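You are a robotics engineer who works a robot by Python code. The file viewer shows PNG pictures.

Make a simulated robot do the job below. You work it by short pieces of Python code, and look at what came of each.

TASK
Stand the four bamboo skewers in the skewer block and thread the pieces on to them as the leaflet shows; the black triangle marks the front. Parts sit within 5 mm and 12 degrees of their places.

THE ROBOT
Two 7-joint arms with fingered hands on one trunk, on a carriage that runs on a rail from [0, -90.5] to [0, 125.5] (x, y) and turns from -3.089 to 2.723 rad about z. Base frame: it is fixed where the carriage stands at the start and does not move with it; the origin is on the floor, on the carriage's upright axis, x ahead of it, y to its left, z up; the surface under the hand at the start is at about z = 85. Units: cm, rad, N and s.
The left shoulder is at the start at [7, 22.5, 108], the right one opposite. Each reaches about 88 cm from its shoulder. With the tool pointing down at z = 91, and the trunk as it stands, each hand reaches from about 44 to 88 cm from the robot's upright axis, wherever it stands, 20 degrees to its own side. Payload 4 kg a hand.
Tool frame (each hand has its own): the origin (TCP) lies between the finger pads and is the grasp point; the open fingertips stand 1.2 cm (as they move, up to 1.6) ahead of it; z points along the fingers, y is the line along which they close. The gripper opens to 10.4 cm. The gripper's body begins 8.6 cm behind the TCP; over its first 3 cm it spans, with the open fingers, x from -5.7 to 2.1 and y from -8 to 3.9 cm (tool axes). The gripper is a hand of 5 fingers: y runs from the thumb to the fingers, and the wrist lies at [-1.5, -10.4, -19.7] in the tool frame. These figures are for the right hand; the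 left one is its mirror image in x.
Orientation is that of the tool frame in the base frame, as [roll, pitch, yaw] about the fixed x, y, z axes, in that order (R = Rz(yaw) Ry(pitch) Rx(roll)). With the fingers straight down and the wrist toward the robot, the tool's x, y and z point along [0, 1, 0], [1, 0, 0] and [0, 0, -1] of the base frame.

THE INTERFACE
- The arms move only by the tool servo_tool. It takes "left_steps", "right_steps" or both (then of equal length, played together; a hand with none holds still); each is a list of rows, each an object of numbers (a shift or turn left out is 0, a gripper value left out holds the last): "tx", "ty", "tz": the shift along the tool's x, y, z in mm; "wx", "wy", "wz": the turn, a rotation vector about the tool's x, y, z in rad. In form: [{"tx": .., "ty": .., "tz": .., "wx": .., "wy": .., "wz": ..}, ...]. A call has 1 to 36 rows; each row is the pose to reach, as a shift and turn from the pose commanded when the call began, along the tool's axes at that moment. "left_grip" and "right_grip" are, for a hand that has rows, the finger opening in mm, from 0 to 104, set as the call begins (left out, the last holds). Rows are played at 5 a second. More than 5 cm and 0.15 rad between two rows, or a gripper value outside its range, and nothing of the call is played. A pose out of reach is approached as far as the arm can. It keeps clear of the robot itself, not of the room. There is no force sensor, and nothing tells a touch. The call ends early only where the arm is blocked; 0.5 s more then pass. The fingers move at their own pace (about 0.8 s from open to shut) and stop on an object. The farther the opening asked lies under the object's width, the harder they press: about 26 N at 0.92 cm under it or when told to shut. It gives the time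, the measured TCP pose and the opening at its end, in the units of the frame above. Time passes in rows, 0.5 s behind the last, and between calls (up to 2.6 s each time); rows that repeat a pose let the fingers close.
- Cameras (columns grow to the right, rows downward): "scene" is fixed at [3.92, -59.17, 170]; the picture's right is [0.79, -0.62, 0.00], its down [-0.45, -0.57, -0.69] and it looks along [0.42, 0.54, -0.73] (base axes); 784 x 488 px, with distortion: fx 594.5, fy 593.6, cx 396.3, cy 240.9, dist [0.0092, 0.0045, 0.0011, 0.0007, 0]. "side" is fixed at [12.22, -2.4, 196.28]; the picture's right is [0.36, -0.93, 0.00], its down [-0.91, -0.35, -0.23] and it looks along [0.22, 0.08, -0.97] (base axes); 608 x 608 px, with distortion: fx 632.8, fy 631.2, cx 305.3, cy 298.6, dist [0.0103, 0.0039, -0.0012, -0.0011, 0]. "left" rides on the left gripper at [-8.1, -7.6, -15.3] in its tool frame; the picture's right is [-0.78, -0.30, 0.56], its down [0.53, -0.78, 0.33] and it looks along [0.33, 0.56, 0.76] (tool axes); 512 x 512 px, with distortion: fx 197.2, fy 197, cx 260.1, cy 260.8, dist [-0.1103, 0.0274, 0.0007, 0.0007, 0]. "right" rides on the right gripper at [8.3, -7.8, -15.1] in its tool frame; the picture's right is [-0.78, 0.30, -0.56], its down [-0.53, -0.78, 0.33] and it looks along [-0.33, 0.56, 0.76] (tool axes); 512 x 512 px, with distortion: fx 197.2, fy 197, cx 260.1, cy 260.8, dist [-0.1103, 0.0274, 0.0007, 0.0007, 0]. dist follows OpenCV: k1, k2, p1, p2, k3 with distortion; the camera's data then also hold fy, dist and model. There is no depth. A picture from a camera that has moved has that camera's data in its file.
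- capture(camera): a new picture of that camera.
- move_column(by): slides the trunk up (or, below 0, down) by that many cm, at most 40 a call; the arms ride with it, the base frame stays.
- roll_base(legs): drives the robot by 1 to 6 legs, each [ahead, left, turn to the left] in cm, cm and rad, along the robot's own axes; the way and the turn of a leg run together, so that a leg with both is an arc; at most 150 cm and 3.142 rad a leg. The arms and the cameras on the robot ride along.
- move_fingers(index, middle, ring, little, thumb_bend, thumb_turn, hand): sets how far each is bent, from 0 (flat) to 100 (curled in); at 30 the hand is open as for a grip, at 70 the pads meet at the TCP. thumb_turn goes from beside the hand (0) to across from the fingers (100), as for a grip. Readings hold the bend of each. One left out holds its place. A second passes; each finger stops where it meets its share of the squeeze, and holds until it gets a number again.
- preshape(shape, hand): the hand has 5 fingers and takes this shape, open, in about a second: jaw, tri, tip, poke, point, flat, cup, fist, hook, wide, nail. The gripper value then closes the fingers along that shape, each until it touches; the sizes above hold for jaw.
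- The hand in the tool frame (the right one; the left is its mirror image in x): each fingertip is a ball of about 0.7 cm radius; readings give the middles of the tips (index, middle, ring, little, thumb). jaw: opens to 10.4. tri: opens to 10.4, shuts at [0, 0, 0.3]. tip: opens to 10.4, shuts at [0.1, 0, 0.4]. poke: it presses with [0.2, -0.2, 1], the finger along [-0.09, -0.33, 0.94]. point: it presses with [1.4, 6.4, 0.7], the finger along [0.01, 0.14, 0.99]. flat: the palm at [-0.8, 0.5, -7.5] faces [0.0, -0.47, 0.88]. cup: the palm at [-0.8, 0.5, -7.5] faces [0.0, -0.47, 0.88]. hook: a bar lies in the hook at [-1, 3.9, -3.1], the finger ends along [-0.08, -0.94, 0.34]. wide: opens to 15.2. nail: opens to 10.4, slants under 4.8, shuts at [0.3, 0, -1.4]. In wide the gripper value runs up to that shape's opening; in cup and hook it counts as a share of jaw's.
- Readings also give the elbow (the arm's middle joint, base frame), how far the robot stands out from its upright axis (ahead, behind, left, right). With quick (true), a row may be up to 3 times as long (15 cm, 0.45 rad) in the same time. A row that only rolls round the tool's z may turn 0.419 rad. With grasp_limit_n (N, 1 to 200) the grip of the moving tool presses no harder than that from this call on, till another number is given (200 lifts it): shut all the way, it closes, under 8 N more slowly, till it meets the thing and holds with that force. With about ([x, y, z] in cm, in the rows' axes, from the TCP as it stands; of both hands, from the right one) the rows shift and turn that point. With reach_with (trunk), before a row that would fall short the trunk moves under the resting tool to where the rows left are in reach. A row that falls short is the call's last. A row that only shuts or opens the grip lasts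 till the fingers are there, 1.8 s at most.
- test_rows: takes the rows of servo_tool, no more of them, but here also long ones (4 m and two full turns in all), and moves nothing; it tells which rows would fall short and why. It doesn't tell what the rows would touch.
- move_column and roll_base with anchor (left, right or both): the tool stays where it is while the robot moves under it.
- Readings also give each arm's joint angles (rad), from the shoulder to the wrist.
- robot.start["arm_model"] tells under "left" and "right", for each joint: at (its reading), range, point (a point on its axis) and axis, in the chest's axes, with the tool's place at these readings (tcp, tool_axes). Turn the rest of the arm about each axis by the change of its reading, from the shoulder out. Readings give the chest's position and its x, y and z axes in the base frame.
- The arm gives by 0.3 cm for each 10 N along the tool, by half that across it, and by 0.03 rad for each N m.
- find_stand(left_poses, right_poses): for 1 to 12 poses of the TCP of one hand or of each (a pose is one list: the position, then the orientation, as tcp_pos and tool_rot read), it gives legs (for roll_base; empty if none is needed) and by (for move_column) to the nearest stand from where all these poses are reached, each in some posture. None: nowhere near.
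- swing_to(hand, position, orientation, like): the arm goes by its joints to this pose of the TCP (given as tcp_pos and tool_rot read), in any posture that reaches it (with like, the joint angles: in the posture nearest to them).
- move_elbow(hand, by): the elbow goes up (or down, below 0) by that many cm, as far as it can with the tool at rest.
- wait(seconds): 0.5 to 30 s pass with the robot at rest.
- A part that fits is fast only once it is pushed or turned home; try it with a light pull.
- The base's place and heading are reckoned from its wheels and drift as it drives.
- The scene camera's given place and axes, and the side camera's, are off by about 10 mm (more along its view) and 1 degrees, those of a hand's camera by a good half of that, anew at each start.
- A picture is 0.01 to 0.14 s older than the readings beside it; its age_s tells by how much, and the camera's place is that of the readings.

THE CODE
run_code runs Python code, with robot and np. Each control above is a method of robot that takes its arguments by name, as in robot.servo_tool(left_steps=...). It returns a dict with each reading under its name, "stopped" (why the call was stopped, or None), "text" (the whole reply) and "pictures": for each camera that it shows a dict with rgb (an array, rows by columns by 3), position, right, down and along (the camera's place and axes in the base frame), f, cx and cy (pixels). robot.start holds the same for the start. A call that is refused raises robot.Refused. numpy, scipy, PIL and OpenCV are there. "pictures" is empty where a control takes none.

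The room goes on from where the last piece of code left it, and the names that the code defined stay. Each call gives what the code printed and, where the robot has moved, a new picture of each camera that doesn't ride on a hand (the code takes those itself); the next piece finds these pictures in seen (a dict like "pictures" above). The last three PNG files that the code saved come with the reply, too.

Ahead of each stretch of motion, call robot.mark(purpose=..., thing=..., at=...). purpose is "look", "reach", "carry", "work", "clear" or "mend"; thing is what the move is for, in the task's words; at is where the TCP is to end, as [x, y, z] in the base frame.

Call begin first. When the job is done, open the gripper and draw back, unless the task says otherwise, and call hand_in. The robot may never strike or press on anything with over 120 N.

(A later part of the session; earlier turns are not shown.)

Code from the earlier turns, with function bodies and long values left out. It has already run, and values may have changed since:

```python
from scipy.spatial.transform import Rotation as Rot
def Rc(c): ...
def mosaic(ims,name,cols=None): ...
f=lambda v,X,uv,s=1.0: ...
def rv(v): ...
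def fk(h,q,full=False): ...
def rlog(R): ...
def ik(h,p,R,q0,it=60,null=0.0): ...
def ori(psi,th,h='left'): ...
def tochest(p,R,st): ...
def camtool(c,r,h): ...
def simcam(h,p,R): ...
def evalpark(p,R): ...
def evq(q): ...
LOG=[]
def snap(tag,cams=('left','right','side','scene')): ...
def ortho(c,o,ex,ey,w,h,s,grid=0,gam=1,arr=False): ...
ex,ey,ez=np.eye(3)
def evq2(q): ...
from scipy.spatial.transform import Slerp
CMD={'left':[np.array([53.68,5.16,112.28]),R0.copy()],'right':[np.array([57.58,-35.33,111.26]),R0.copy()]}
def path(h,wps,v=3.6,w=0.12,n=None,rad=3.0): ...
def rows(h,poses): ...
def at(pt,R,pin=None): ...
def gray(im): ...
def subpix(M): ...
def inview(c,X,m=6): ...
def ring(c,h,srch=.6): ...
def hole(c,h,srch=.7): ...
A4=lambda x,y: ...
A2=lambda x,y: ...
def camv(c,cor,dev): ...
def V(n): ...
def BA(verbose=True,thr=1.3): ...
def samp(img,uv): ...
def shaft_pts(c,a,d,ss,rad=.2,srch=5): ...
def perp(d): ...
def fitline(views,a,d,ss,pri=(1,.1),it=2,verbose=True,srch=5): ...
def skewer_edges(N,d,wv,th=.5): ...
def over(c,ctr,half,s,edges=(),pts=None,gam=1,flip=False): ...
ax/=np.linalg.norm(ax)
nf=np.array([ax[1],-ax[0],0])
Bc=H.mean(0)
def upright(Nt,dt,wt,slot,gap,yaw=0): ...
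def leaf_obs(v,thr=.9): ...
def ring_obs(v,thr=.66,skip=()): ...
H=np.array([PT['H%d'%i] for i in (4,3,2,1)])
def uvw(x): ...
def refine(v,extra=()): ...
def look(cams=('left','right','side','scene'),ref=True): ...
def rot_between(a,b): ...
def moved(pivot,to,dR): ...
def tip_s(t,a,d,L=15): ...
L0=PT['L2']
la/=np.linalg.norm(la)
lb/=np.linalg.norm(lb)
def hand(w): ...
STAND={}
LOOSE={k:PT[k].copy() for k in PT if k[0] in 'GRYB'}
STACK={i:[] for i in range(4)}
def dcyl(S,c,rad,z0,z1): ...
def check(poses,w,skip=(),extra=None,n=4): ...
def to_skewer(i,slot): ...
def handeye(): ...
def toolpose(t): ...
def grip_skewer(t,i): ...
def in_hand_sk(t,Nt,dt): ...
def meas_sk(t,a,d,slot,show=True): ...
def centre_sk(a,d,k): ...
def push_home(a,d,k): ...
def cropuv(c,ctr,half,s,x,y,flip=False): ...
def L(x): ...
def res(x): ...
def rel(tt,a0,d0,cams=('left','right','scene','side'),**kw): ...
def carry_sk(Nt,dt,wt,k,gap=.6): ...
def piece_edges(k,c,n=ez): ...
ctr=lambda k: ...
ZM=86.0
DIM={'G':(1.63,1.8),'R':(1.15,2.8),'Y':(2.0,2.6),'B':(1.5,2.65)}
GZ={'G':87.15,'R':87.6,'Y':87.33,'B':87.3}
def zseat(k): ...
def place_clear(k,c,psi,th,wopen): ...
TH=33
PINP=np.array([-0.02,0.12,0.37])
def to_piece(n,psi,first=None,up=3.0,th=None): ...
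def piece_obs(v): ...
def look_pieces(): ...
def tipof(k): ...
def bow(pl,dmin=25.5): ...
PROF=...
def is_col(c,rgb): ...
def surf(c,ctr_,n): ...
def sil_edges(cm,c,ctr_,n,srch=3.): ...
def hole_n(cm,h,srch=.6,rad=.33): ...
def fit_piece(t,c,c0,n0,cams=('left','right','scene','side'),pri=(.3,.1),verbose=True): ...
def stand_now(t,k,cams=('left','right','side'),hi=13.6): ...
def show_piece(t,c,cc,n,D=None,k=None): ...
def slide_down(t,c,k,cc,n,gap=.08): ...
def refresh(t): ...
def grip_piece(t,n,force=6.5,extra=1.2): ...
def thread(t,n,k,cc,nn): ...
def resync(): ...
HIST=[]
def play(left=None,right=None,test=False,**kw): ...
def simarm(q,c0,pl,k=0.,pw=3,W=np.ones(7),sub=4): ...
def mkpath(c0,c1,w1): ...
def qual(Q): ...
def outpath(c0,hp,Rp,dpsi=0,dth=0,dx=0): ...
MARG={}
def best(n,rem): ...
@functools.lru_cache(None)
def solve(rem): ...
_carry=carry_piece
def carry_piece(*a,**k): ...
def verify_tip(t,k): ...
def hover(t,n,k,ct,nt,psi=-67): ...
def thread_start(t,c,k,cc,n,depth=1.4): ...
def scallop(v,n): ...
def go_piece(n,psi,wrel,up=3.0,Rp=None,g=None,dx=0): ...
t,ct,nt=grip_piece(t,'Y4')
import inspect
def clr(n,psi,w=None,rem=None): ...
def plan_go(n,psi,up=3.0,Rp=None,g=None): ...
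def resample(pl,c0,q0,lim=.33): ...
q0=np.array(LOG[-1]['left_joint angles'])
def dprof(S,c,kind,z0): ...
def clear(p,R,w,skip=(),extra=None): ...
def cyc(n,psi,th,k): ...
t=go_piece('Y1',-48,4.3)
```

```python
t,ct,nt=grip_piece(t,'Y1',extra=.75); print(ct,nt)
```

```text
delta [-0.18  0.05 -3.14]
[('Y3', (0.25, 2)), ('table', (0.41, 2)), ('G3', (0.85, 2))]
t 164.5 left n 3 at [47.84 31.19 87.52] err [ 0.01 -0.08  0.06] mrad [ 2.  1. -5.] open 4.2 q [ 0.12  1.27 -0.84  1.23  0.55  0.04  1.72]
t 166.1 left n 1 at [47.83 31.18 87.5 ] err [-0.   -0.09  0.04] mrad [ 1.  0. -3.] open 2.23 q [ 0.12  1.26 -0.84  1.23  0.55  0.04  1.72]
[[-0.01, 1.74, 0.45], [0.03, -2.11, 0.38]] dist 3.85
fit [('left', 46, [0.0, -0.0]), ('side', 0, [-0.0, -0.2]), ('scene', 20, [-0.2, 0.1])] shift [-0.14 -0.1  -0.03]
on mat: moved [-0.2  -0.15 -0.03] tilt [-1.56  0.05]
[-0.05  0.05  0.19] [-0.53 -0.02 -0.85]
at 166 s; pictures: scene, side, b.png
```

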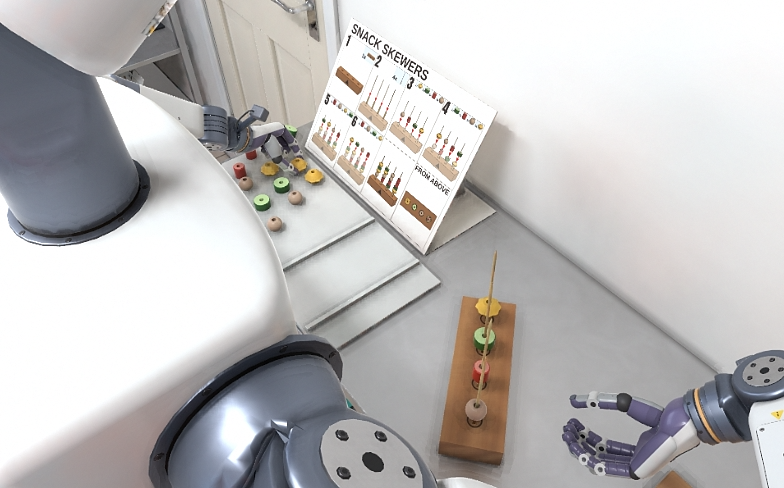

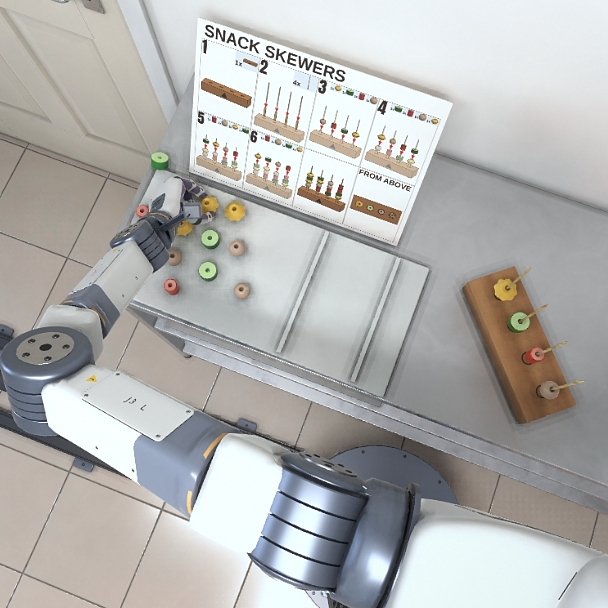

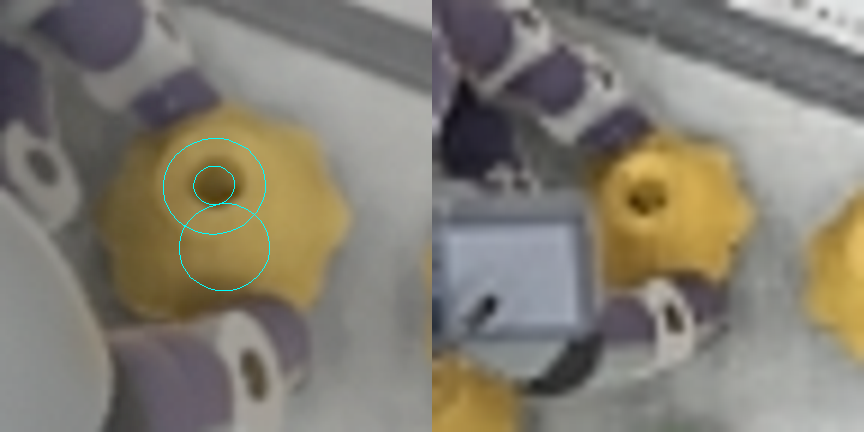

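```python
t,cc,nn=hover(t,'Y1',0,ct,nt); print(refresh(t))
```

```text
skewer lean [-0.77 -0.08] foot [-0.01 -0.02  2.  ]
24 step 3.8 [('S0', (-0.05, 23)), ('table', (0.06, 0)), ('Y3', (0.84, 0))] [('S0', (1.31, 19)), ('S1', (2.17, 19))] every row is in reach
model: margin 0.15 step 0.31 [ 0.25  0.03 -1.13  2.29 -0.41 -1.83  1.55]
t 171.4 left n 24 at [ 36.06 -35.5  108.9 ] err [0.   0.09 0.01] mrad [-4.  1. -5.] open 2.24 q [ 0.31  0.06 -1.16  2.29 -0.35 -1.86  1.62]
[[-0.01, 1.74, 0.45], [0.03, -2.11, 0.38]]
fit [('left', 48, [0.1, -0.1]), ('right', 35, None), ('scene', 33, [-0.1, -0.3]), ('side', 0, None)] shift [-0.01 -0.05  0.03]
in hand [-0.1   0.02  0.18] [-0.54  0.01 -0.84] shaft px {'right': np.float64(0.13), 'scene': np.float64(3.43)} bore mouth - tip [-0.05 -0.12  0.74] tilt [1.01 1.39]
[]
at 171 s; pictures: scene, side, a.png
```

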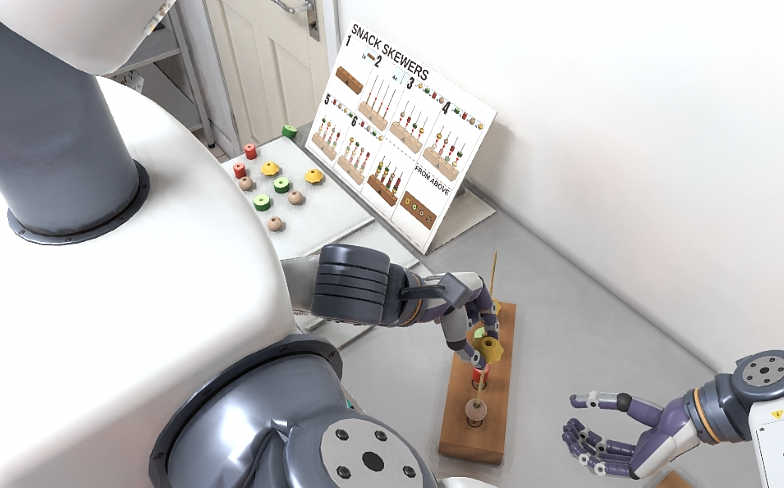

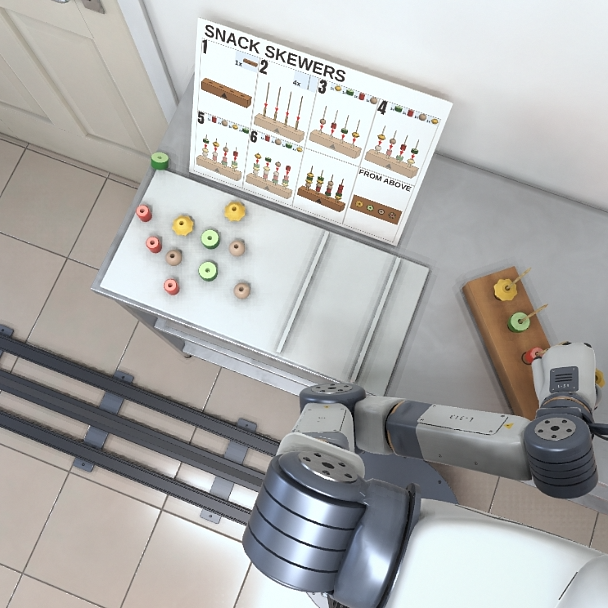

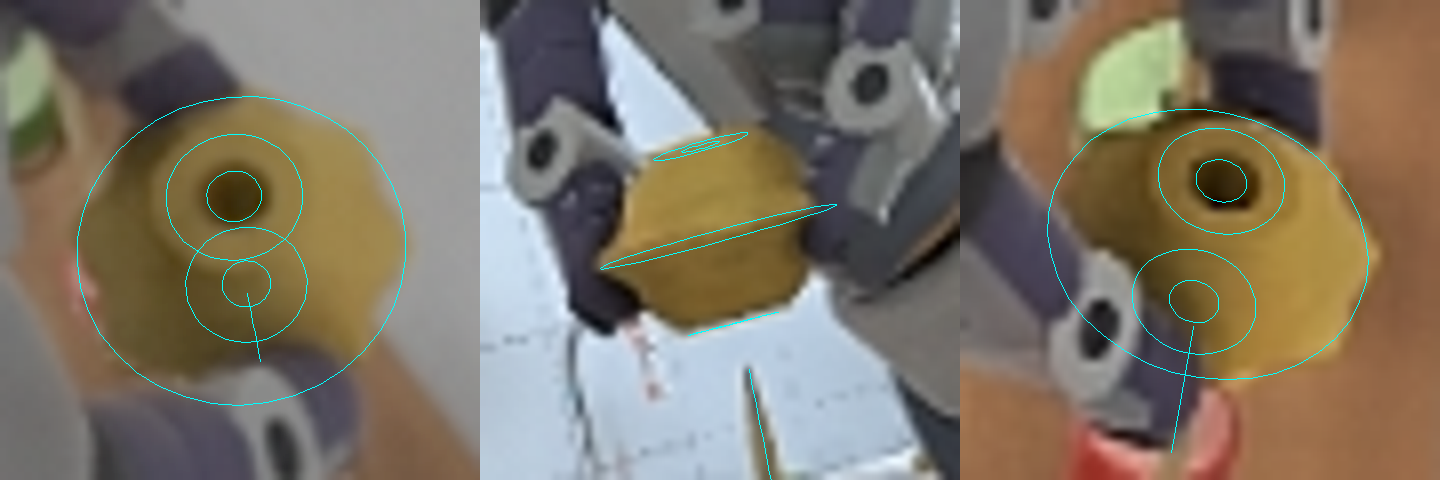

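```python
t=thread(t,'Y1',0,cc,nn); print(STACK, refresh(t))
```

```text
t 173.0 left n 6 at [ 36.29 -35.61 106.8 ] err [ 0.15 -0.06  0.06] mrad [-0.  1. -6.] open 2.24 q [ 0.29  0.12 -1.2   2.25 -0.4  -1.76  1.68]
[[-0.01, 1.74, 0.45], [0.03, -2.11, 0.38]]
fit [('left', 47, [-0.0, -0.1]), ('right', 34, None), ('scene', 32, [0.1, 0.1]), ('side', 0, [-0.5, 0.0])] shift [0.   0.05 0.03]
moved in hand [ 0.02  0.02 -0.05] turned 2.2 mouth under tip 1.38 centre off shaft [0.16 0.04] shaft px {'right': np.float64(-0.05), 'scene': np.float64(3.69)} tilt [ 0.66 -1.98]
[('S1', (1.21, 9)), ('block', (4.98, 9))] every row is in reach
t 175.2 left n 10 at [ 36.19 -35.65  95.86] err [ 0.07 -0.09  0.04] mrad [-2.  2. -1.] open 2.24 q [ 0.18  0.25 -1.25  2.04 -0.46 -1.41  1.89]
[[-0.01, 1.74, 0.45], [0.03, -2.11, 0.38]]
fit [('left', 26, None), ('right', 32, None), ('scene', 23, None), ('side', 0, None)] shift [ 0.07 -0.08  0.02]
moved in hand [-0.09  0.03  0.04] bottom over seat 0.13 centre off shaft [-0.01  0.02] tilt [3.93 5.7 ]
{0: ['B1', 'Y1'], 1: ['R4'], 2: ['G2'], 3: ['Y4']} []
at 175 s; pictures: scene, side, a.png
```

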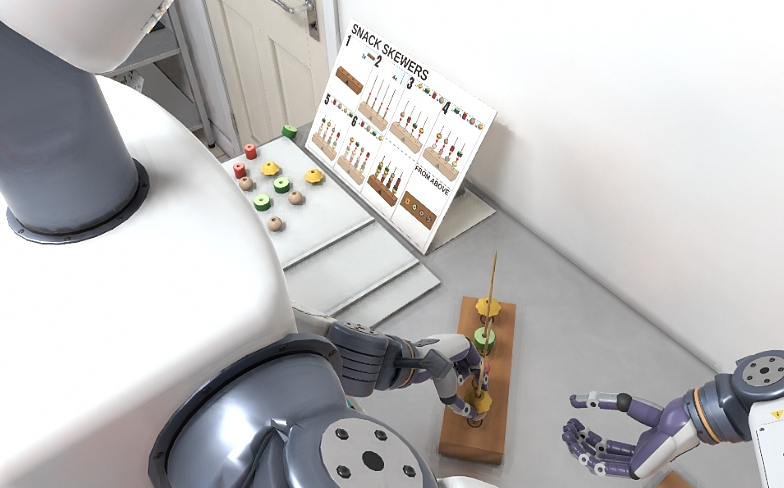

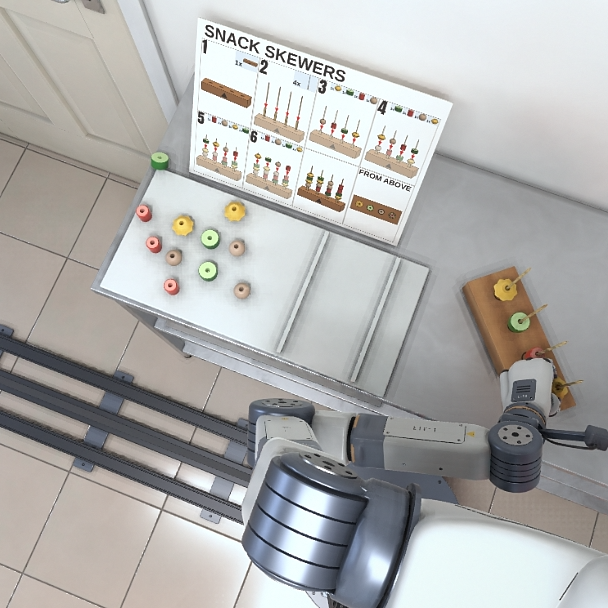

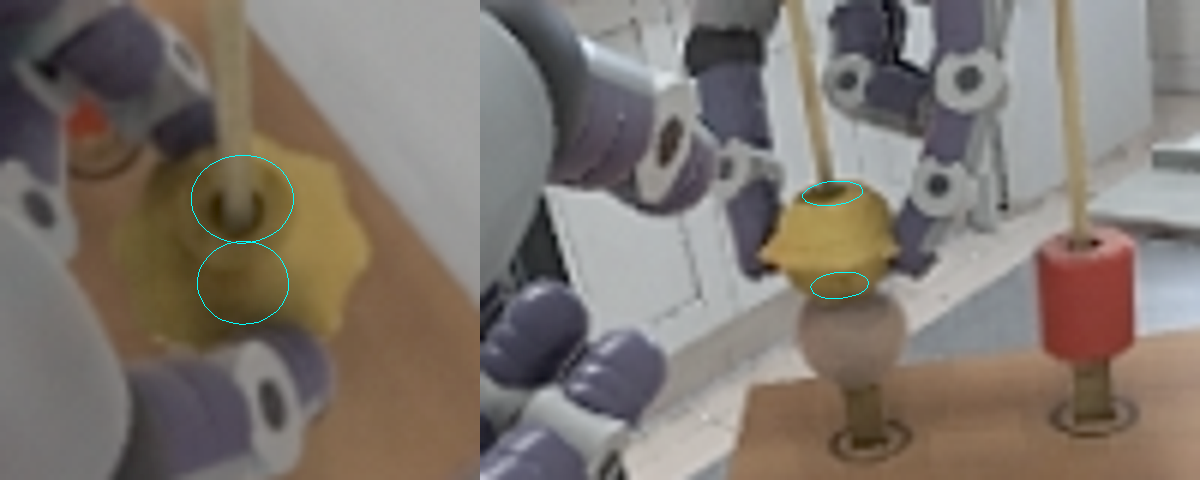

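```python
print(clr('B4',-10))
t=go_piece('B4',-10,4.2); print(refresh(t))
t,ct,nt=grip_piece(t,'B4'); print(ct,nt)
```

```text
[('G4', 1.45), ('B3', 4.45), ('R3', 6.23)]
19 [('S0', (0.13, 0)), ('S1', (1.09, 0)), ('block', (4.97, 0))] [('B4', (1.82, 14)), ('G4', (3.01, 14)), ('table', (3.52, 14))] every row is in reach model margin 0.33 step 0.10 [-0.71  1.01 -0.12  2.08 -0.28 -1.1   2.59]
t 180.1 left n 19 at [34.9  18.76 90.51] err [ 0.09 -0.04 -0.06] mrad [-6.  3.  1.] open 4.17 q [-0.29  1.35 -0.76  2.07 -0.24 -1.19  3.  ]
[]
delta [-0.21  0.03 -2.91]
[('table', (0.61, 2)), ('G4', (1.51, 2)), ('B3', (4.65, 2))]
t 181.1 left n 3 at [34.84 18.81 87.76] err [ 0.23 -0.02  0.1 ] mrad [-6.  3. -1.] open 4.17 q [-0.32  1.26 -0.73  1.99 -0.29 -1.15  2.97]
t 182.7 left n 1 at [34.69 18.8  87.72] err [ 0.08 -0.03  0.06] mrad [-6.  3.  1.] open 2.14 q [-0.32  1.26 -0.73  2.   -0.29 -1.16  2.97]
[[-0.11, 1.37, 0.35], [0.09, -2.09, 0.3]] dist 3.47
fit [('left', 40, None), ('side', 0, None), ('scene', 14, [0.1, 0.0])] shift [ 0.01 -0.02  0.06]
on mat: moved [-0.03 -0.28  0.06] tilt [-1.04  0.06]
[ 0.03 -0.09  0.48] [-0.53 -0.01 -0.85]
at 183 s; pictures: scene, side, b.png
```

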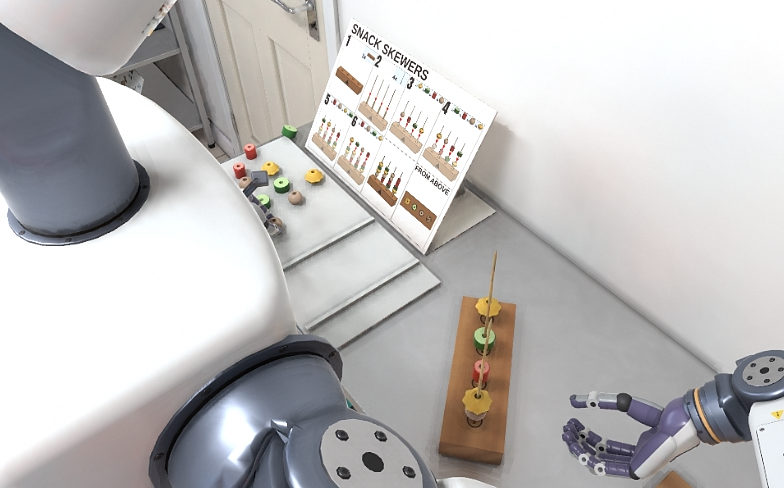

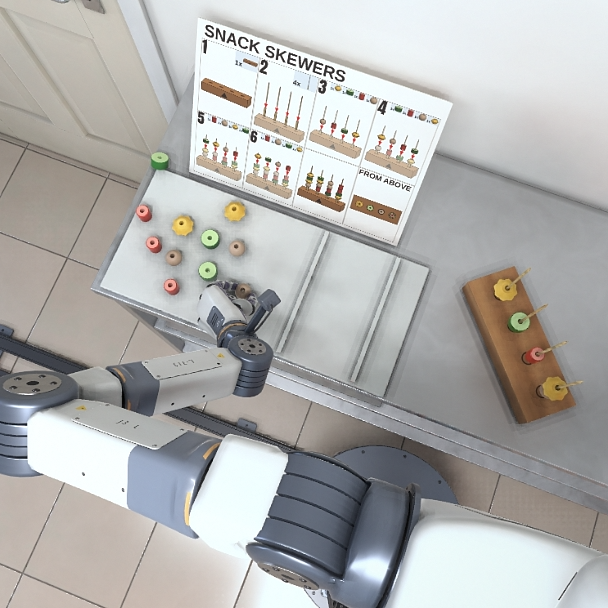

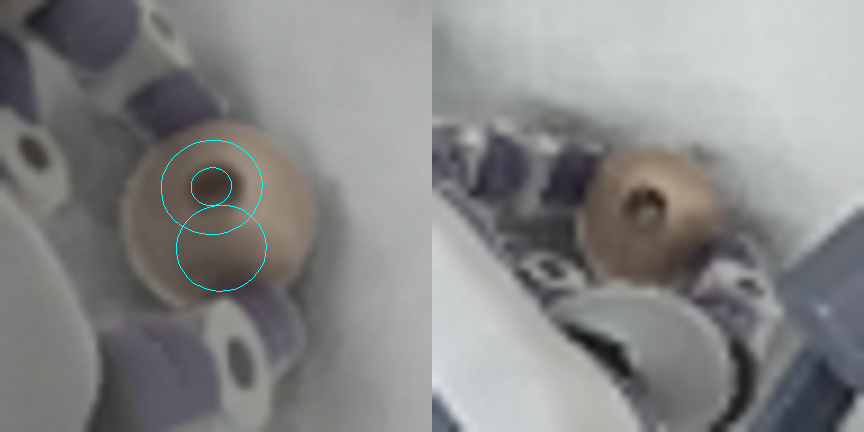

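```python
t,cc,nn=hover(t,'B4',1,ct,nt); print(refresh(t))
```

```text
skewer lean [0.1  0.09] foot [ 0.06 -0.05  2.  ]
20 step 3.8 [('S1', (0.45, 19)), ('table', (0.47, 0)), ('G4', (2.22, 0))] [('S1', (1.71, 15)), ('S2', (2.75, 15))] every row is in reach
model: margin 0.02 step 0.14 [ 0.42  0.19 -1.06  2.29 -0.17 -1.79  1.65]
Traceback (most recent call last):
  File "code103", line 1, in <module>
    t,cc,nn=hover(t,'B4',1,ct,nt); print(refresh(t))
            ~~~~~^^^^^^^^^^^^^^^^
  File "code85", line 10, in hover
    pl=carry_piece(n,k,ct,nt,psi)
  File "code84", line 5, in carry_piece
    pl=_carry(*a,**k); Q=simarm(LOG[-1]['left_joint angles'],CMD['left'],pl,.3,1,sub=2); m,s_=qual(Q[2:]); print('model: margin %.2f step %.2f'%(m,s_),Q[-1]); assert m>.03 and s_<.6; return pl
                                                                                                                                                                      ^^^^^^^^^^^^^^^
AssertionError
at 183 s; pictures: scene, side
```

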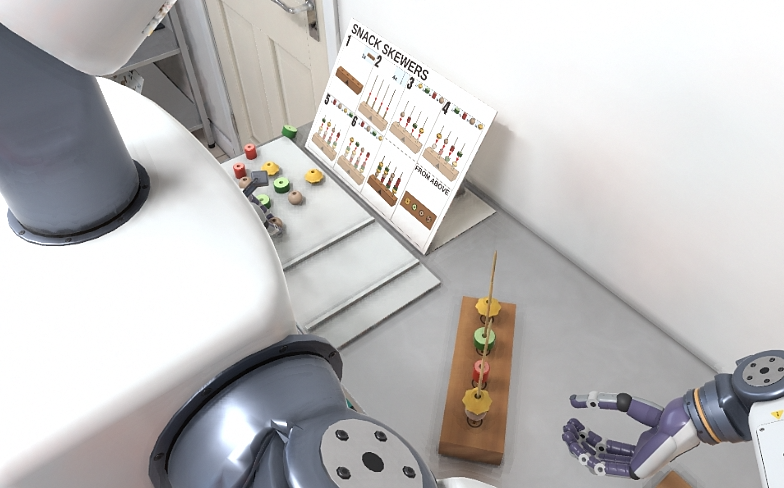

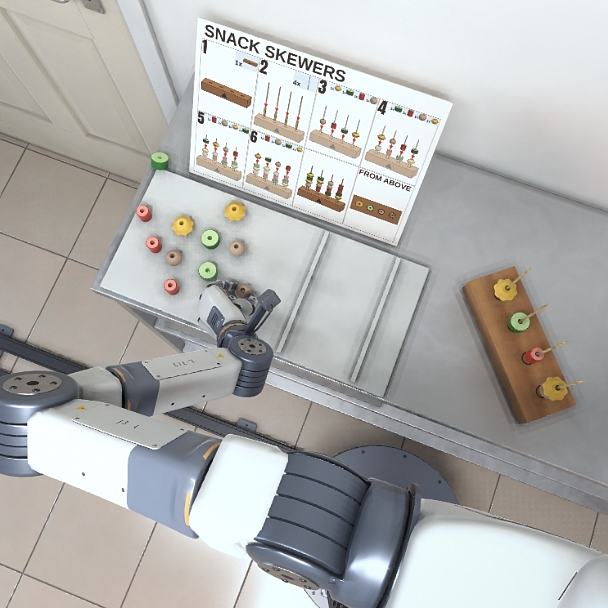

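```python
pl=_carry('B4',1,ct,nt,-67); Q=simarm(LOG[-1]['left_joint angles'],CMD['left'],pl,.3,1,sub=2)
for a,q in zip(pl,Q): print(a[0],q)
```

```text
20 step 3.8 [('S1', (0.45, 19)), ('table', (0.47, 0)), ('G4', (2.22, 0))] [('S1', (1.71, 15)), ('S2', (2.75, 15))] every row is in reach
[34.61 18.83 88.39] [-0.34  1.27 -0.71  2.02 -0.28 -1.17  2.98]
[34.61 18.83 90.32] [-0.36  1.33 -0.69  2.08 -0.25 -1.19  2.99]
[34.82 17.8  92.29] [-0.36  1.37 -0.68  2.15 -0.23 -1.22  2.98]
[35.41 14.86 93.82] [-0.33  1.36 -0.68  2.22 -0.23 -1.26  2.9 ]
[36.19 11.45 95.25] [-0.29  1.32 -0.69  2.28 -0.23 -1.3   2.79]
[37.06  8.04 96.67] [-0.24  1.26 -0.69  2.34 -0.23 -1.33  2.66]
[37.98  4.63 98.1 ] [-0.18  1.19 -0.7   2.38 -0.21 -1.37  2.53]
[38.9   1.22 99.53] [-0.11  1.1  -0.71  2.42 -0.2  -1.42  2.39]
[ 39.77  -2.19 100.96] [-0.04  1.01 -0.74  2.45 -0.18 -1.47  2.26]
[ 40.55  -5.59 102.38] [ 0.04  0.92 -0.76  2.46 -0.16 -1.52  2.13]
[ 41.2   -9.   103.81] [ 0.11  0.82 -0.79  2.47 -0.14 -1.57  2.02]
[ 41.71 -12.41 105.24] [ 0.18  0.72 -0.83  2.47 -0.13 -1.63  1.92]
[ 41.98 -15.82 106.66] [ 0.25  0.62 -0.86  2.47 -0.11 -1.68  1.84]
[ 41.96 -19.23 108.09] [ 0.32  0.52 -0.9   2.46 -0.1  -1.74  1.77]
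[ 41.75 -22.64 109.52] [ 0.38  0.43 -0.94  2.44 -0.09 -1.79  1.71]
[ 41.42 -25.67 110.48] [ 0.42  0.34 -0.97  2.42 -0.09 -1.82  1.67]
[ 41.05 -27.79 110.32] [ 0.43  0.29 -1.01  2.38 -0.11 -1.82  1.67]
[ 40.84 -29.61 109.8 ] [ 0.43  0.25 -1.04  2.35 -0.14 -1.81  1.66]
[ 40.88 -31.22 109.34] [ 0.43  0.21 -1.06  2.31 -0.16 -1.8   1.66]
[ 40.96 -31.82 109.17] [ 0.42  0.19 -1.06  2.29 -0.17 -1.79  1.65]
at 183 s; pictures: scene, side
```

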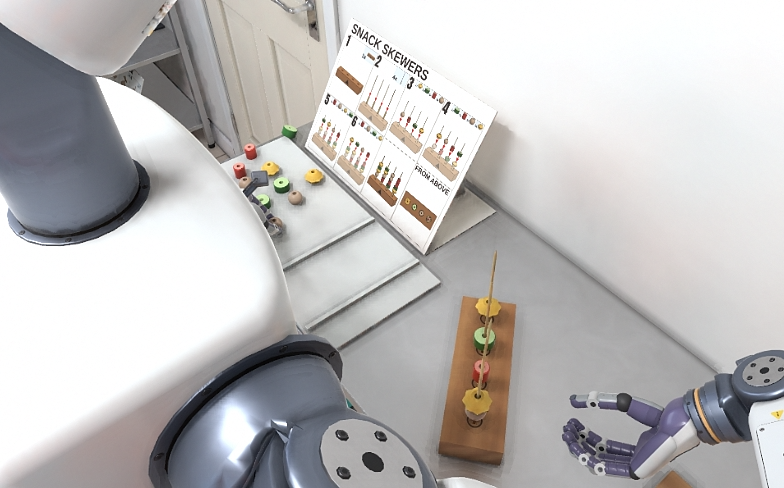

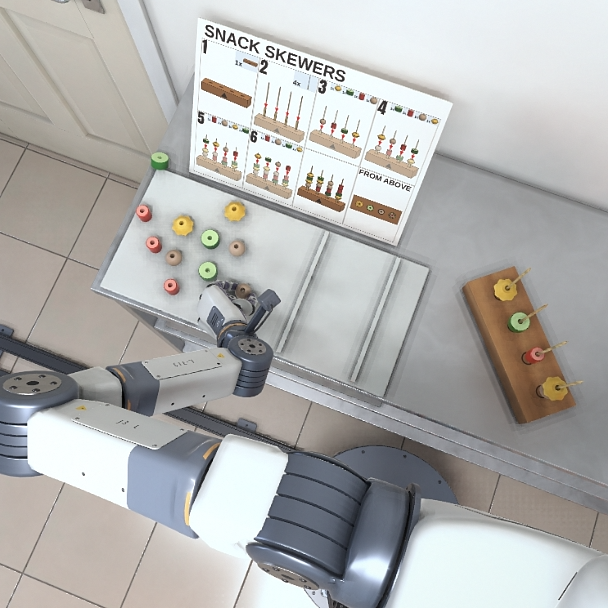

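```python
def carry_piece(*a,**k):
    pl=_carry(*a,**k); Q=simarm(LOG[-1]['left_joint angles'],CMD['left'],pl,.3,1,sub=2); m,s_=qual(Q[4:])[0],qual(Q)[1]; print('model: margin %.2f step %.2f'%(m,s_),Q[-1]); assert m>.03 and s_<.6; return pl
t,cc,nn=hover(t,'B4',1,ct,nt); print(refresh(t))
```

```text
skewer lean [0.05 0.11] foot [ 0.06 -0.05  2.  ]
20 step 3.8 [('S1', (0.45, 19)), ('table', (0.47, 0)), ('G4', (2.22, 0))] [('S1', (1.72, 15)), ('S2', (2.75, 15))] every row is in reach
model: margin 0.18 step 0.14 [ 0.42  0.19 -1.06  2.29 -0.17 -1.79  1.65]
t 187.2 left n 20 at [ 41.02 -31.82 109.27] err [ 0.07 -0.01  0.1 ] mrad [-1.  3.  3.] open 1.92 q [ 0.46  0.21 -1.09  2.29 -0.14 -1.8   1.69]
[[-0.07, 1.54, 0.47], [-0.12, -2.07, 0.32]]
fit [('left', 44, [1.6, -0.0]), ('right', 37, None), ('scene', 25, [0.7, -0.0]), ('side', 0, None)] shift [ 0.03 -0.08  0.12]
in hand [-0.11 -0.09  0.42] [-0.61 -0.06 -0.79] shaft px {'right': np.float64(-0.05), 'scene': np.float64(-0.73)} bore mouth - tip [0.04 0.08 0.9 ] tilt [ 4.62 -4.58]
[]
at 187 s; pictures: scene, side, a.png
```

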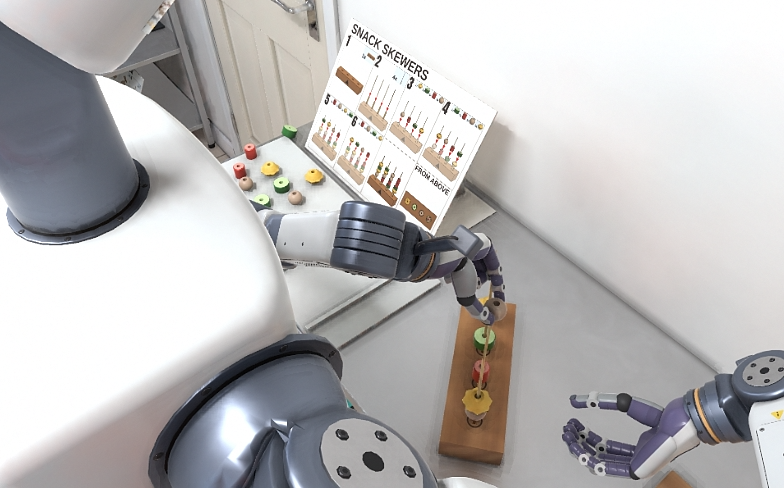

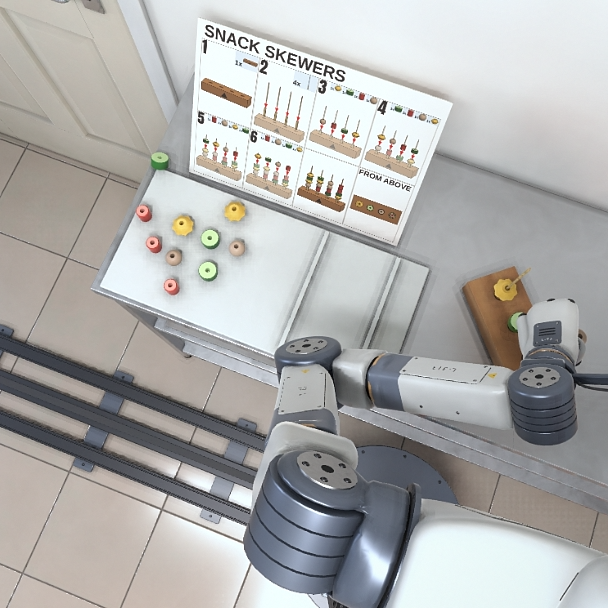

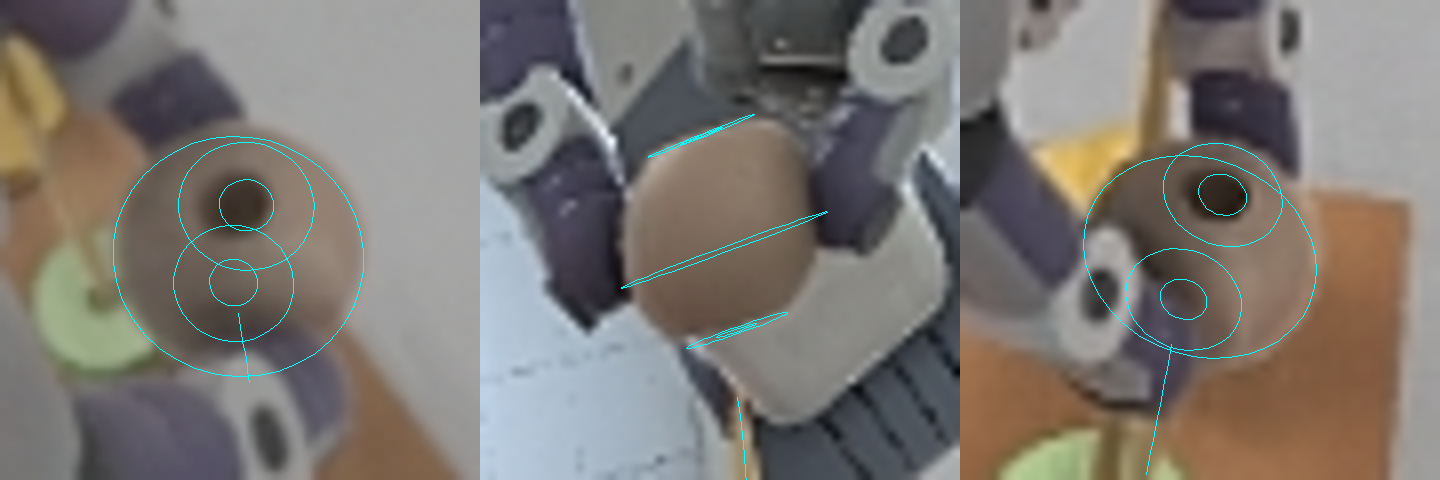

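```python
t=thread(t,'B4',1,cc,nn); print(STACK, refresh(t))
```

```text
t 188.9 left n 6 at [ 40.97 -31.65 106.91] err [0.09 0.01 0.08] mrad [-3. -0.  3.] open 1.92 q [ 0.37  0.3  -1.07  2.29 -0.14 -1.61  1.78]
[[-0.07, 1.54, 0.47], [-0.12, -2.07, 0.32]]
fit [('left', 42, [-0.0, -0.2]), ('right', 34, None), ('scene', 26, [0.3, -0.5]), ('side', 0, [-0.0, 0.2])] shift [ 0.06  0.03 -0.1 ]
moved in hand [0.06 0.07 0.07] turned 4.9 mouth under tip 1.55 centre off shaft [-0.03  0.01] shaft px {'right': np.float64(0.29), 'scene': np.float64(0.09)} tilt [-4.51  2.29]
[('S2', (0.95, 2)), ('S0', (1.22, 8))] every row is in reach
t 191.0 left n 9 at [ 40.97 -31.8   96.37] err [ 0.09 -0.08  0.04] mrad [-3.  1.  1.] open 1.92 q [ 0.3   0.34 -1.16  2.05 -0.25 -1.4   1.85]
[[-0.01, 1.44, 0.4], [0.03, -2.09, 0.32]]
fit [('left', 39, None), ('right', 28, None), ('scene', 31, None), ('side', 0, None)] shift [ 0.01 -0.04  0.  ]
moved in hand [-0.03 -0.01  0.02] bottom over seat 0.13 centre off shaft [ 0.05 -0.05] tilt [-6.14 24.5 ]
{0: ['B1', 'Y1'], 1: ['R4', 'B4'], 2: ['G2'], 3: ['Y4']} []
at 191 s; pictures: scene, side, a.png
```

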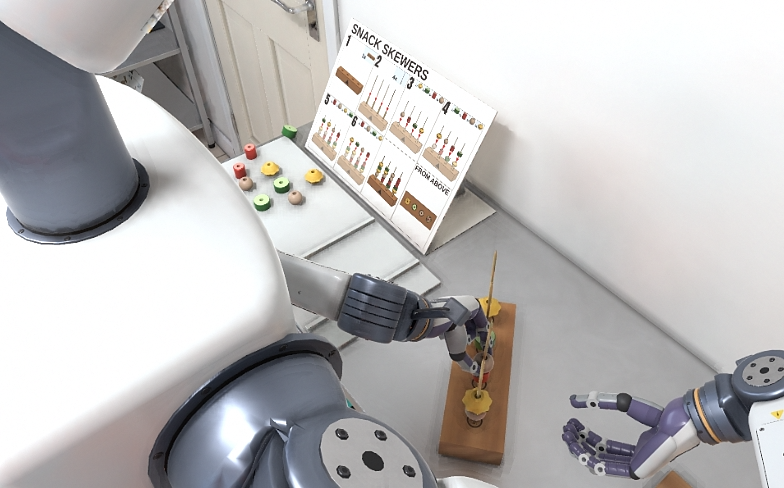

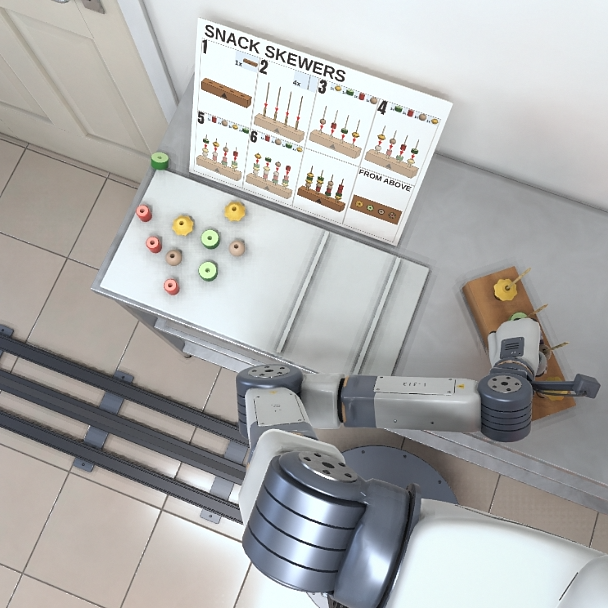

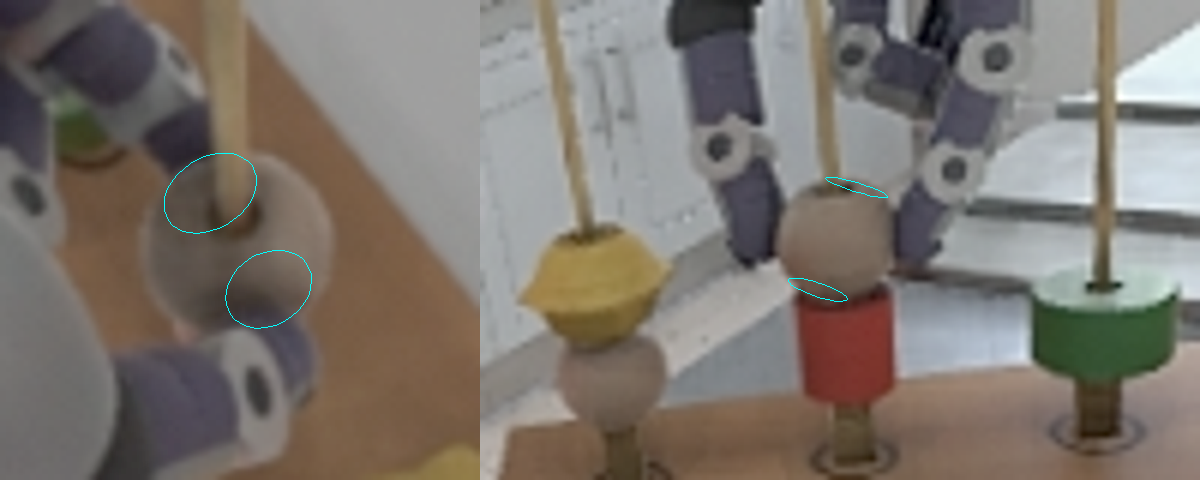

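```python
for n in ('R3','G4'):
    for psi in range(-40,51,10): print(n,psi,clr(n,psi),np.round(MARG.get((n,psi),(0,0)),2))
for h in HIST[-40:]:
    if h[2] is not None and len(h[2])>12 and h[2][-1][0][1]>5:
        Q=simarm(h[0],h[1],h[2],.3,1,sub=2); print(h[2][-1][0],'real',h[3],'model',Q[-1])
```

```text
R3 -40 [('B2', 1.42), ('R2', 3.73), ('G4', 5.05)] [0.   0.19]
R3 -30 [('B2', 1.76), ('R2', 3.99), ('G4', 4.6)] [0.   0.17]
R3 -20 [('B2', 2.16), ('G4', 4.13), ('R2', 4.36)] [0.03 0.15]
R3 -10 [('B2', 2.57), ('G4', 3.67), ('R2', 4.81)] [0.11 0.14]
R3 0 [('B2', 3.0), ('G4', 3.22), ('R2', 5.32)] [0.21 0.13]
R3 10 [('G4', 2.81), ('B2', 3.41), ('R2', 5.7)] [0.31 0.12]
R3 20 [('G4', 2.46), ('B2', 3.82), ('R2', 6.11)] [0.42 0.11]
R3 30 [('G4', 2.18), ('B2', 3.54), ('R2', 6.53)] [0.49 0.11]
R3 40 [('G4', 1.93), ('B2', 3.09), ('G3', 6.92)] [0.45 0.11]
R3 50 [('G4', 1.74), ('B2', 2.62), ('G3', 6.62)] [0.33 0.1 ]
G4 -40 [('R3', -0.87), ('B2', 0.54), ('G3', 1.58)] [0.07 0.16]
G4 -30 [('R3', -0.89), ('B2', 0.75), ('G3', 2.01)] [0.16 0.14]
G4 -20 [('R3', -0.89), ('B2', 1.14), ('G3', 2.49)] [0.25 0.13]
G4 -10 [('R3', -0.25), ('B2', 1.04), ('G3', 2.99)] [0.35 0.12]
G4 0 [('R3', 0.32), ('B2', 1.13), ('G3', 3.5)] [0.45 0.11]
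G4 10 [('R3', 0.66), ('B2', 1.41), ('B3', 3.1)] [0.52 0.1 ]
G4 20 [('R3', 0.9), ('B2', 1.84), ('B3', 2.58)] [0.52 0.1 ]
G4 30 [('R3', 1.39), ('B3', 2.1), ('B2', 2.27)] [0.46 0.1 ]
G4 40 [('R3', 1.49), ('B3', 1.7), ('B2', 2.7)] [0.34 0.1 ]
G4 50 [('B3', 1.41), ('R3', 1.66), ('G3', 2.94)] [0.24 0.09]
[30.17 15.02 90.6 ] real [-0.58  0.64 -0.2   2.17 -0.42 -1.58  2.6 ] model [-0.62  0.42 -0.04  2.17 -0.52 -1.47  2.39]
[48.02 31.22 90.6 ] real [ 0.1   1.35 -0.82  1.32  0.56  0.01  1.75] model [ 0.08  1.35 -0.79  1.32  0.74  0.01  1.57]
[34.81 18.8  90.57] real [-0.29  1.35 -0.76  2.07 -0.24 -1.19  3.  ] model [-0.71  1.01 -0.12  2.08 -0.28 -1.1   2.59]
at 191 s; pictures: none, as the robot has not moved
```

```python
t=go_piece('R3',6,3.7); print(refresh(t))
t,ct,nt=grip_piece(t,'R3',extra=1.4); print(ct,nt)
```

```text
21 [('S1', (0.3, 0)), ('S2', (0.79, 1)), ('S0', (0.93, 0))] [('R3', (1.52, 16)), ('table', (3.85, 16)), ('G4', (3.88, 16))] every row is in reach model margin 0.00 step 0.27 [-0.89  0.93  0.22  1.95 -0.13 -1.02  2.58]
Traceback (most recent call last):
  File "code108", line 1, in <module>
    t=go_piece('R3',6,3.7); print(refresh(t))
  File "code87", line 11, in go_piece
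    assert c0_[0][1][0]>-.05 and c1[0][1][0]>.35 and tx.startswith('every') and m>.1 and s_<.6
           ^^^^^^^^^^^^^^^^^^^^^^^^^^^^^^^^^^^^^^^^^^^^^^^^^^^^^^^^^^^^^^^^^^^^^^^^^^^^^^^^^^^
AssertionError
at 191 s; pictures: scene, side
```

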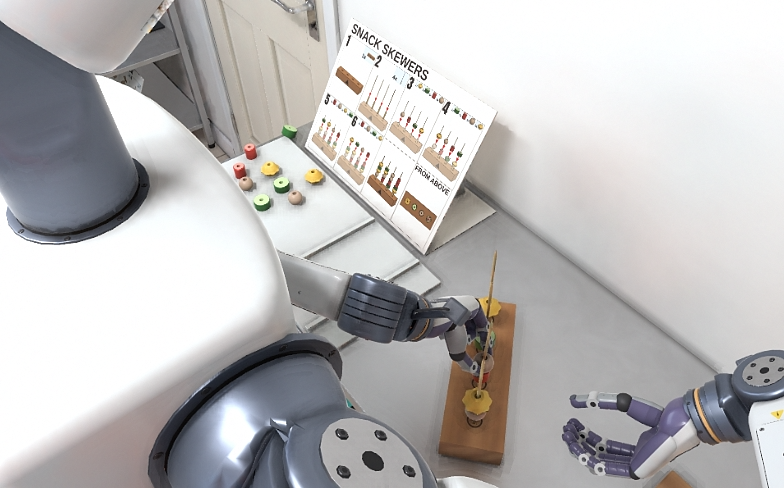

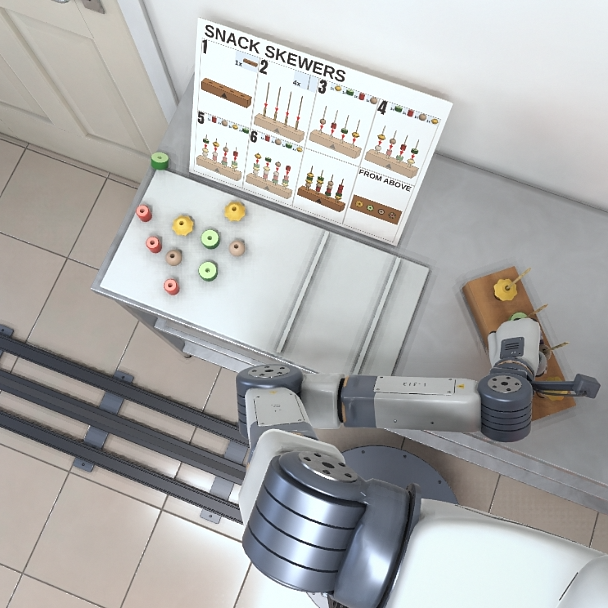

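```python
LH=[h for h in HIST if h[2] is not None and len(h[2])>=9]
print(len(LH))
for k_,pw in [(0,1),(.05,1),(.1,1),(.2,1),(.3,1),(.1,3),(.3,3),(.6,3),(.3,5)]:
    e=[np.abs(simarm(h[0],h[1],h[2],k_,pw,sub=2)[-1]-h[3]).max() for h in LH]
    print(k_,pw,np.round(e,2))
q0=np.array(LOG[-1]['left_joint angles'])
pl=plan_go('R3',6)
for k_ in (0.1,.3):
    Q=simarm(q0,CMD['left'],pl,k_,1,sub=2)
    for a,q in zip(pl[6::2],Q[6::2]): print(k_,a[0],q)
```

```text
12
0 1 [0.6  0.01 0.01 0.01 0.01 0.01 0.06 0.02 0.01 0.01 0.08 0.  ]
0.05 1 [0.5  0.02 0.01 0.04 0.01 0.01 0.03 0.03 0.03 0.1  0.05 0.02]
0.1 1 [0.4  0.04 0.02 0.09 0.01 0.01 0.04 0.04 0.05 0.19 0.03 0.04]
0.2 1 [0.23 0.05 0.02 0.16 0.02 0.01 0.11 0.06 0.1  0.41 0.01 0.07]
0.3 1 [0.07 0.06 0.03 0.22 0.02 0.01 0.18 0.07 0.13 0.64 0.04 0.1 ]
0.1 3 [0.47 0.03 0.02 0.09 0.04 0.01 0.03 0.04 0.04 0.12 0.04 0.03]
0.3 3 [0.26 0.09 0.03 0.24 0.11 0.   0.07 0.09 0.11 0.38 0.03 0.08]
0.6 3 [0.02 0.14 0.05 0.4  0.16 0.01 0.16 0.15 0.17 0.74 0.12 0.13]
0.3 5 [0.36 0.06 0.02 0.15 0.09 0.01 0.03 0.07 0.07 0.24 0.01 0.04]
0.1 [ 38.49 -15.99  96.84] [ 0.08  0.77 -0.97  2.33 -0.23 -1.29  1.96]
0.1 [37.25 -8.02 96.36] [-0.08  0.95 -0.86  2.37 -0.28 -1.26  2.16]
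0.1 [35.94 -0.05 95.87] [-0.24  1.13 -0.74  2.37 -0.31 -1.24  2.42]
0.1 [34.64  7.91 95.39] [-0.39  1.31 -0.64  2.34 -0.31 -1.22  2.71]
0.1 [33.33 15.87 94.91] [-0.5   1.49 -0.6   2.26 -0.27 -1.2   3.  ]
0.1 [32.02 23.84 94.43] [-0.5   1.64 -0.68  2.15 -0.19 -1.14  3.  ]
0.1 [31.07 29.71 92.99] [-0.27  1.63 -0.91  2.02 -0.11 -1.08  3.  ]
0.1 [30.93 30.7  90.9 ] [-0.22  1.55 -0.94  1.95 -0.09 -1.1   3.  ]
0.3 [ 38.49 -15.99  96.84] [ 0.01  0.73 -0.89  2.33 -0.23 -1.27  1.9 ]
0.3 [37.25 -8.02 96.36] [-0.17  0.89 -0.75  2.37 -0.28 -1.24  2.08]
0.3 [35.94 -0.05 95.87] [-0.37  1.05 -0.58  2.37 -0.31 -1.21  2.31]
0.3 [34.64  7.91 95.39] [-0.59  1.21 -0.39  2.34 -0.31 -1.18  2.58]
0.3 [33.33 15.87 94.91] [-0.86  1.37 -0.18  2.26 -0.27 -1.17  2.88]
0.3 [32.02 23.84 94.43] [-1.15  1.25  0.22  2.15 -0.18 -1.07  2.86]
0.3 [31.07 29.71 92.99] [-1.04  1.06  0.26  2.02 -0.11 -1.02  2.7 ]
0.3 [30.93 30.7  90.9 ] [-0.89  0.93  0.22  1.95 -0.13 -1.02  2.58]
at 191 s; pictures: none, as the robot has not moved
```

```python
print(LH[0][0],LH[0][3],LH[0][1][0],LH[0][2][-1][0])
def plan_go(n,psi,up=3.0,Rp=None,g=None,dmin=25.5,c0=None,lead=.1,bx=0):
    sv=CMD['left']; CMD['left']=list(c0 or sv)
    try:
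        p,R=CMD['left']; Rp=ori(psi,TH) if Rp is None else Rp; g=np.array([*LOOSE[n][:2],GZ[n[0]]]) if g is None else g
        u=R[:,2]*[1,1,0]; u/=np.linalg.norm(u); sl=Slerp([0,1],Rot.from_matrix([R,Rp])); mid=sl(.93).as_matrix()
        w1=p-u*4.6+ez*1.2; w2=at(g+ez*(up+3.2),mid,PINP); dirn=(w1-w2)*[1,1,0]; w2=w2+dirn/np.linalg.norm(dirn)*1.5
        pm=w1+(w2-w1)*.2; pm[0]=w1[0]+(pm[0]-w1[0])*.5
        pl=path('left',[(w1,R,2.),(pm,sl(lead).as_matrix()),(w2,mid),(at(g+ez*up,Rp,PINP),Rp,1.9)],v=4.1,w=.125)
        if bx:
            m=len(pl); pl=[(a[0]+ex*bx*np.sin(np.pi*np.clip((j-2)/(m-5),0,1))**2,a[1]) for j,a in enumerate(pl)]
        return [(p,R)]+bow(pl,dmin)
    finally: CMD['left']=sv
for psi in (-40,-30,-20,-10,0,10,20,30,40):
    for bx in (0,5):
        pl=plan_go('R3',psi,bx=bx); Q=simarm(q0,CMD['left'],pl,0,1,sub=2); print(psi,bx,np.round(qual(Q),2),Q[-1],'q7max %.2f q1max %.2f'%(Q[:,6].max(),Q[:,1].max()))
```

```text
[-1.17  1.27  0.41  1.7  -0.12  0.    2.23] [-0.75  1.1   0.25  1.37  0.46 -0.24  1.81] [37.87 26.52 93.78] [37.35 42.82 90.45]
-40 0 [0.   0.23] [ 0.9   1.69 -2.12  1.67 -1.24 -0.51  3.  ] q7max 3.00 q1max 1.75
-40 5 [0.   0.26] [ 0.81  1.68 -2.05  1.67 -1.24 -0.52  3.  ] q7max 3.00 q1max 1.75
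-30 0 [0.   0.22] [ 0.76  1.67 -2.02  1.76 -0.88 -0.62  3.  ] q7max 3.00 q1max 1.74
-30 5 [0.   0.23] [ 0.69  1.67 -1.95  1.76 -0.88 -0.63  3.  ] q7max 3.00 q1max 1.74
-20 0 [0.   0.18] [ 0.47  1.64 -1.74  1.84 -0.61 -0.76  3.  ] q7max 3.00 q1max 1.73
-20 5 [0.  0.2] [ 0.41  1.64 -1.68  1.84 -0.61 -0.76  3.  ] q7max 3.00 q1max 1.73
-10 0 [0.   0.16] [ 0.21  1.62 -1.46  1.89 -0.38 -0.89  3.  ] q7max 3.00 q1max 1.71
-10 5 [0.   0.19] [ 0.16  1.62 -1.41  1.89 -0.39 -0.89  3.  ] q7max 3.00 q1max 1.71
0 0 [0.   0.15] [-0.03  1.58 -1.17  1.93 -0.19 -1.02  3.  ] q7max 3.00 q1max 1.68
0 5 [0.   0.18] [-0.07  1.58 -1.13  1.93 -0.19 -1.02  3.  ] q7max 3.00 q1max 1.68
10 0 [0.   0.14] [-0.3   1.53 -0.82  1.96 -0.02 -1.15  3.  ] q7max 3.00 q1max 1.64
10 5 [0.   0.16] [-0.35  1.53 -0.77  1.96 -0.02 -1.15  3.  ] q7max 3.00 q1max 1.64
20 0 [0.   0.16] [-0.68  1.31 -0.23  1.95  0.06 -1.3   3.  ] q7max 3.00 q1max 1.57
20 5 [0.   0.15] [-0.7   1.27 -0.18  1.95  0.05 -1.3   3.  ] q7max 3.00 q1max 1.56
30 0 [0.   0.17] [-0.57  1.13 -0.16  1.93  0.09 -1.47  3.  ] q7max 3.00 q1max 1.40
30 5 [0.   0.16] [-0.57  1.13 -0.16  1.93  0.09 -1.47  3.  ] q7max 3.00 q1max 1.38
40 0 [0.   0.14] [-0.44  1.05 -0.18  1.89  0.13 -1.62  3.  ] q7max 3.00 q1max 1.25
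40 5 [0.   0.12] [-0.44  1.05 -0.18  1.89  0.13 -1.62  3.  ] q7max 3.00 q1max 1.22
at 191 s; pictures: none, as the robot has not moved
```

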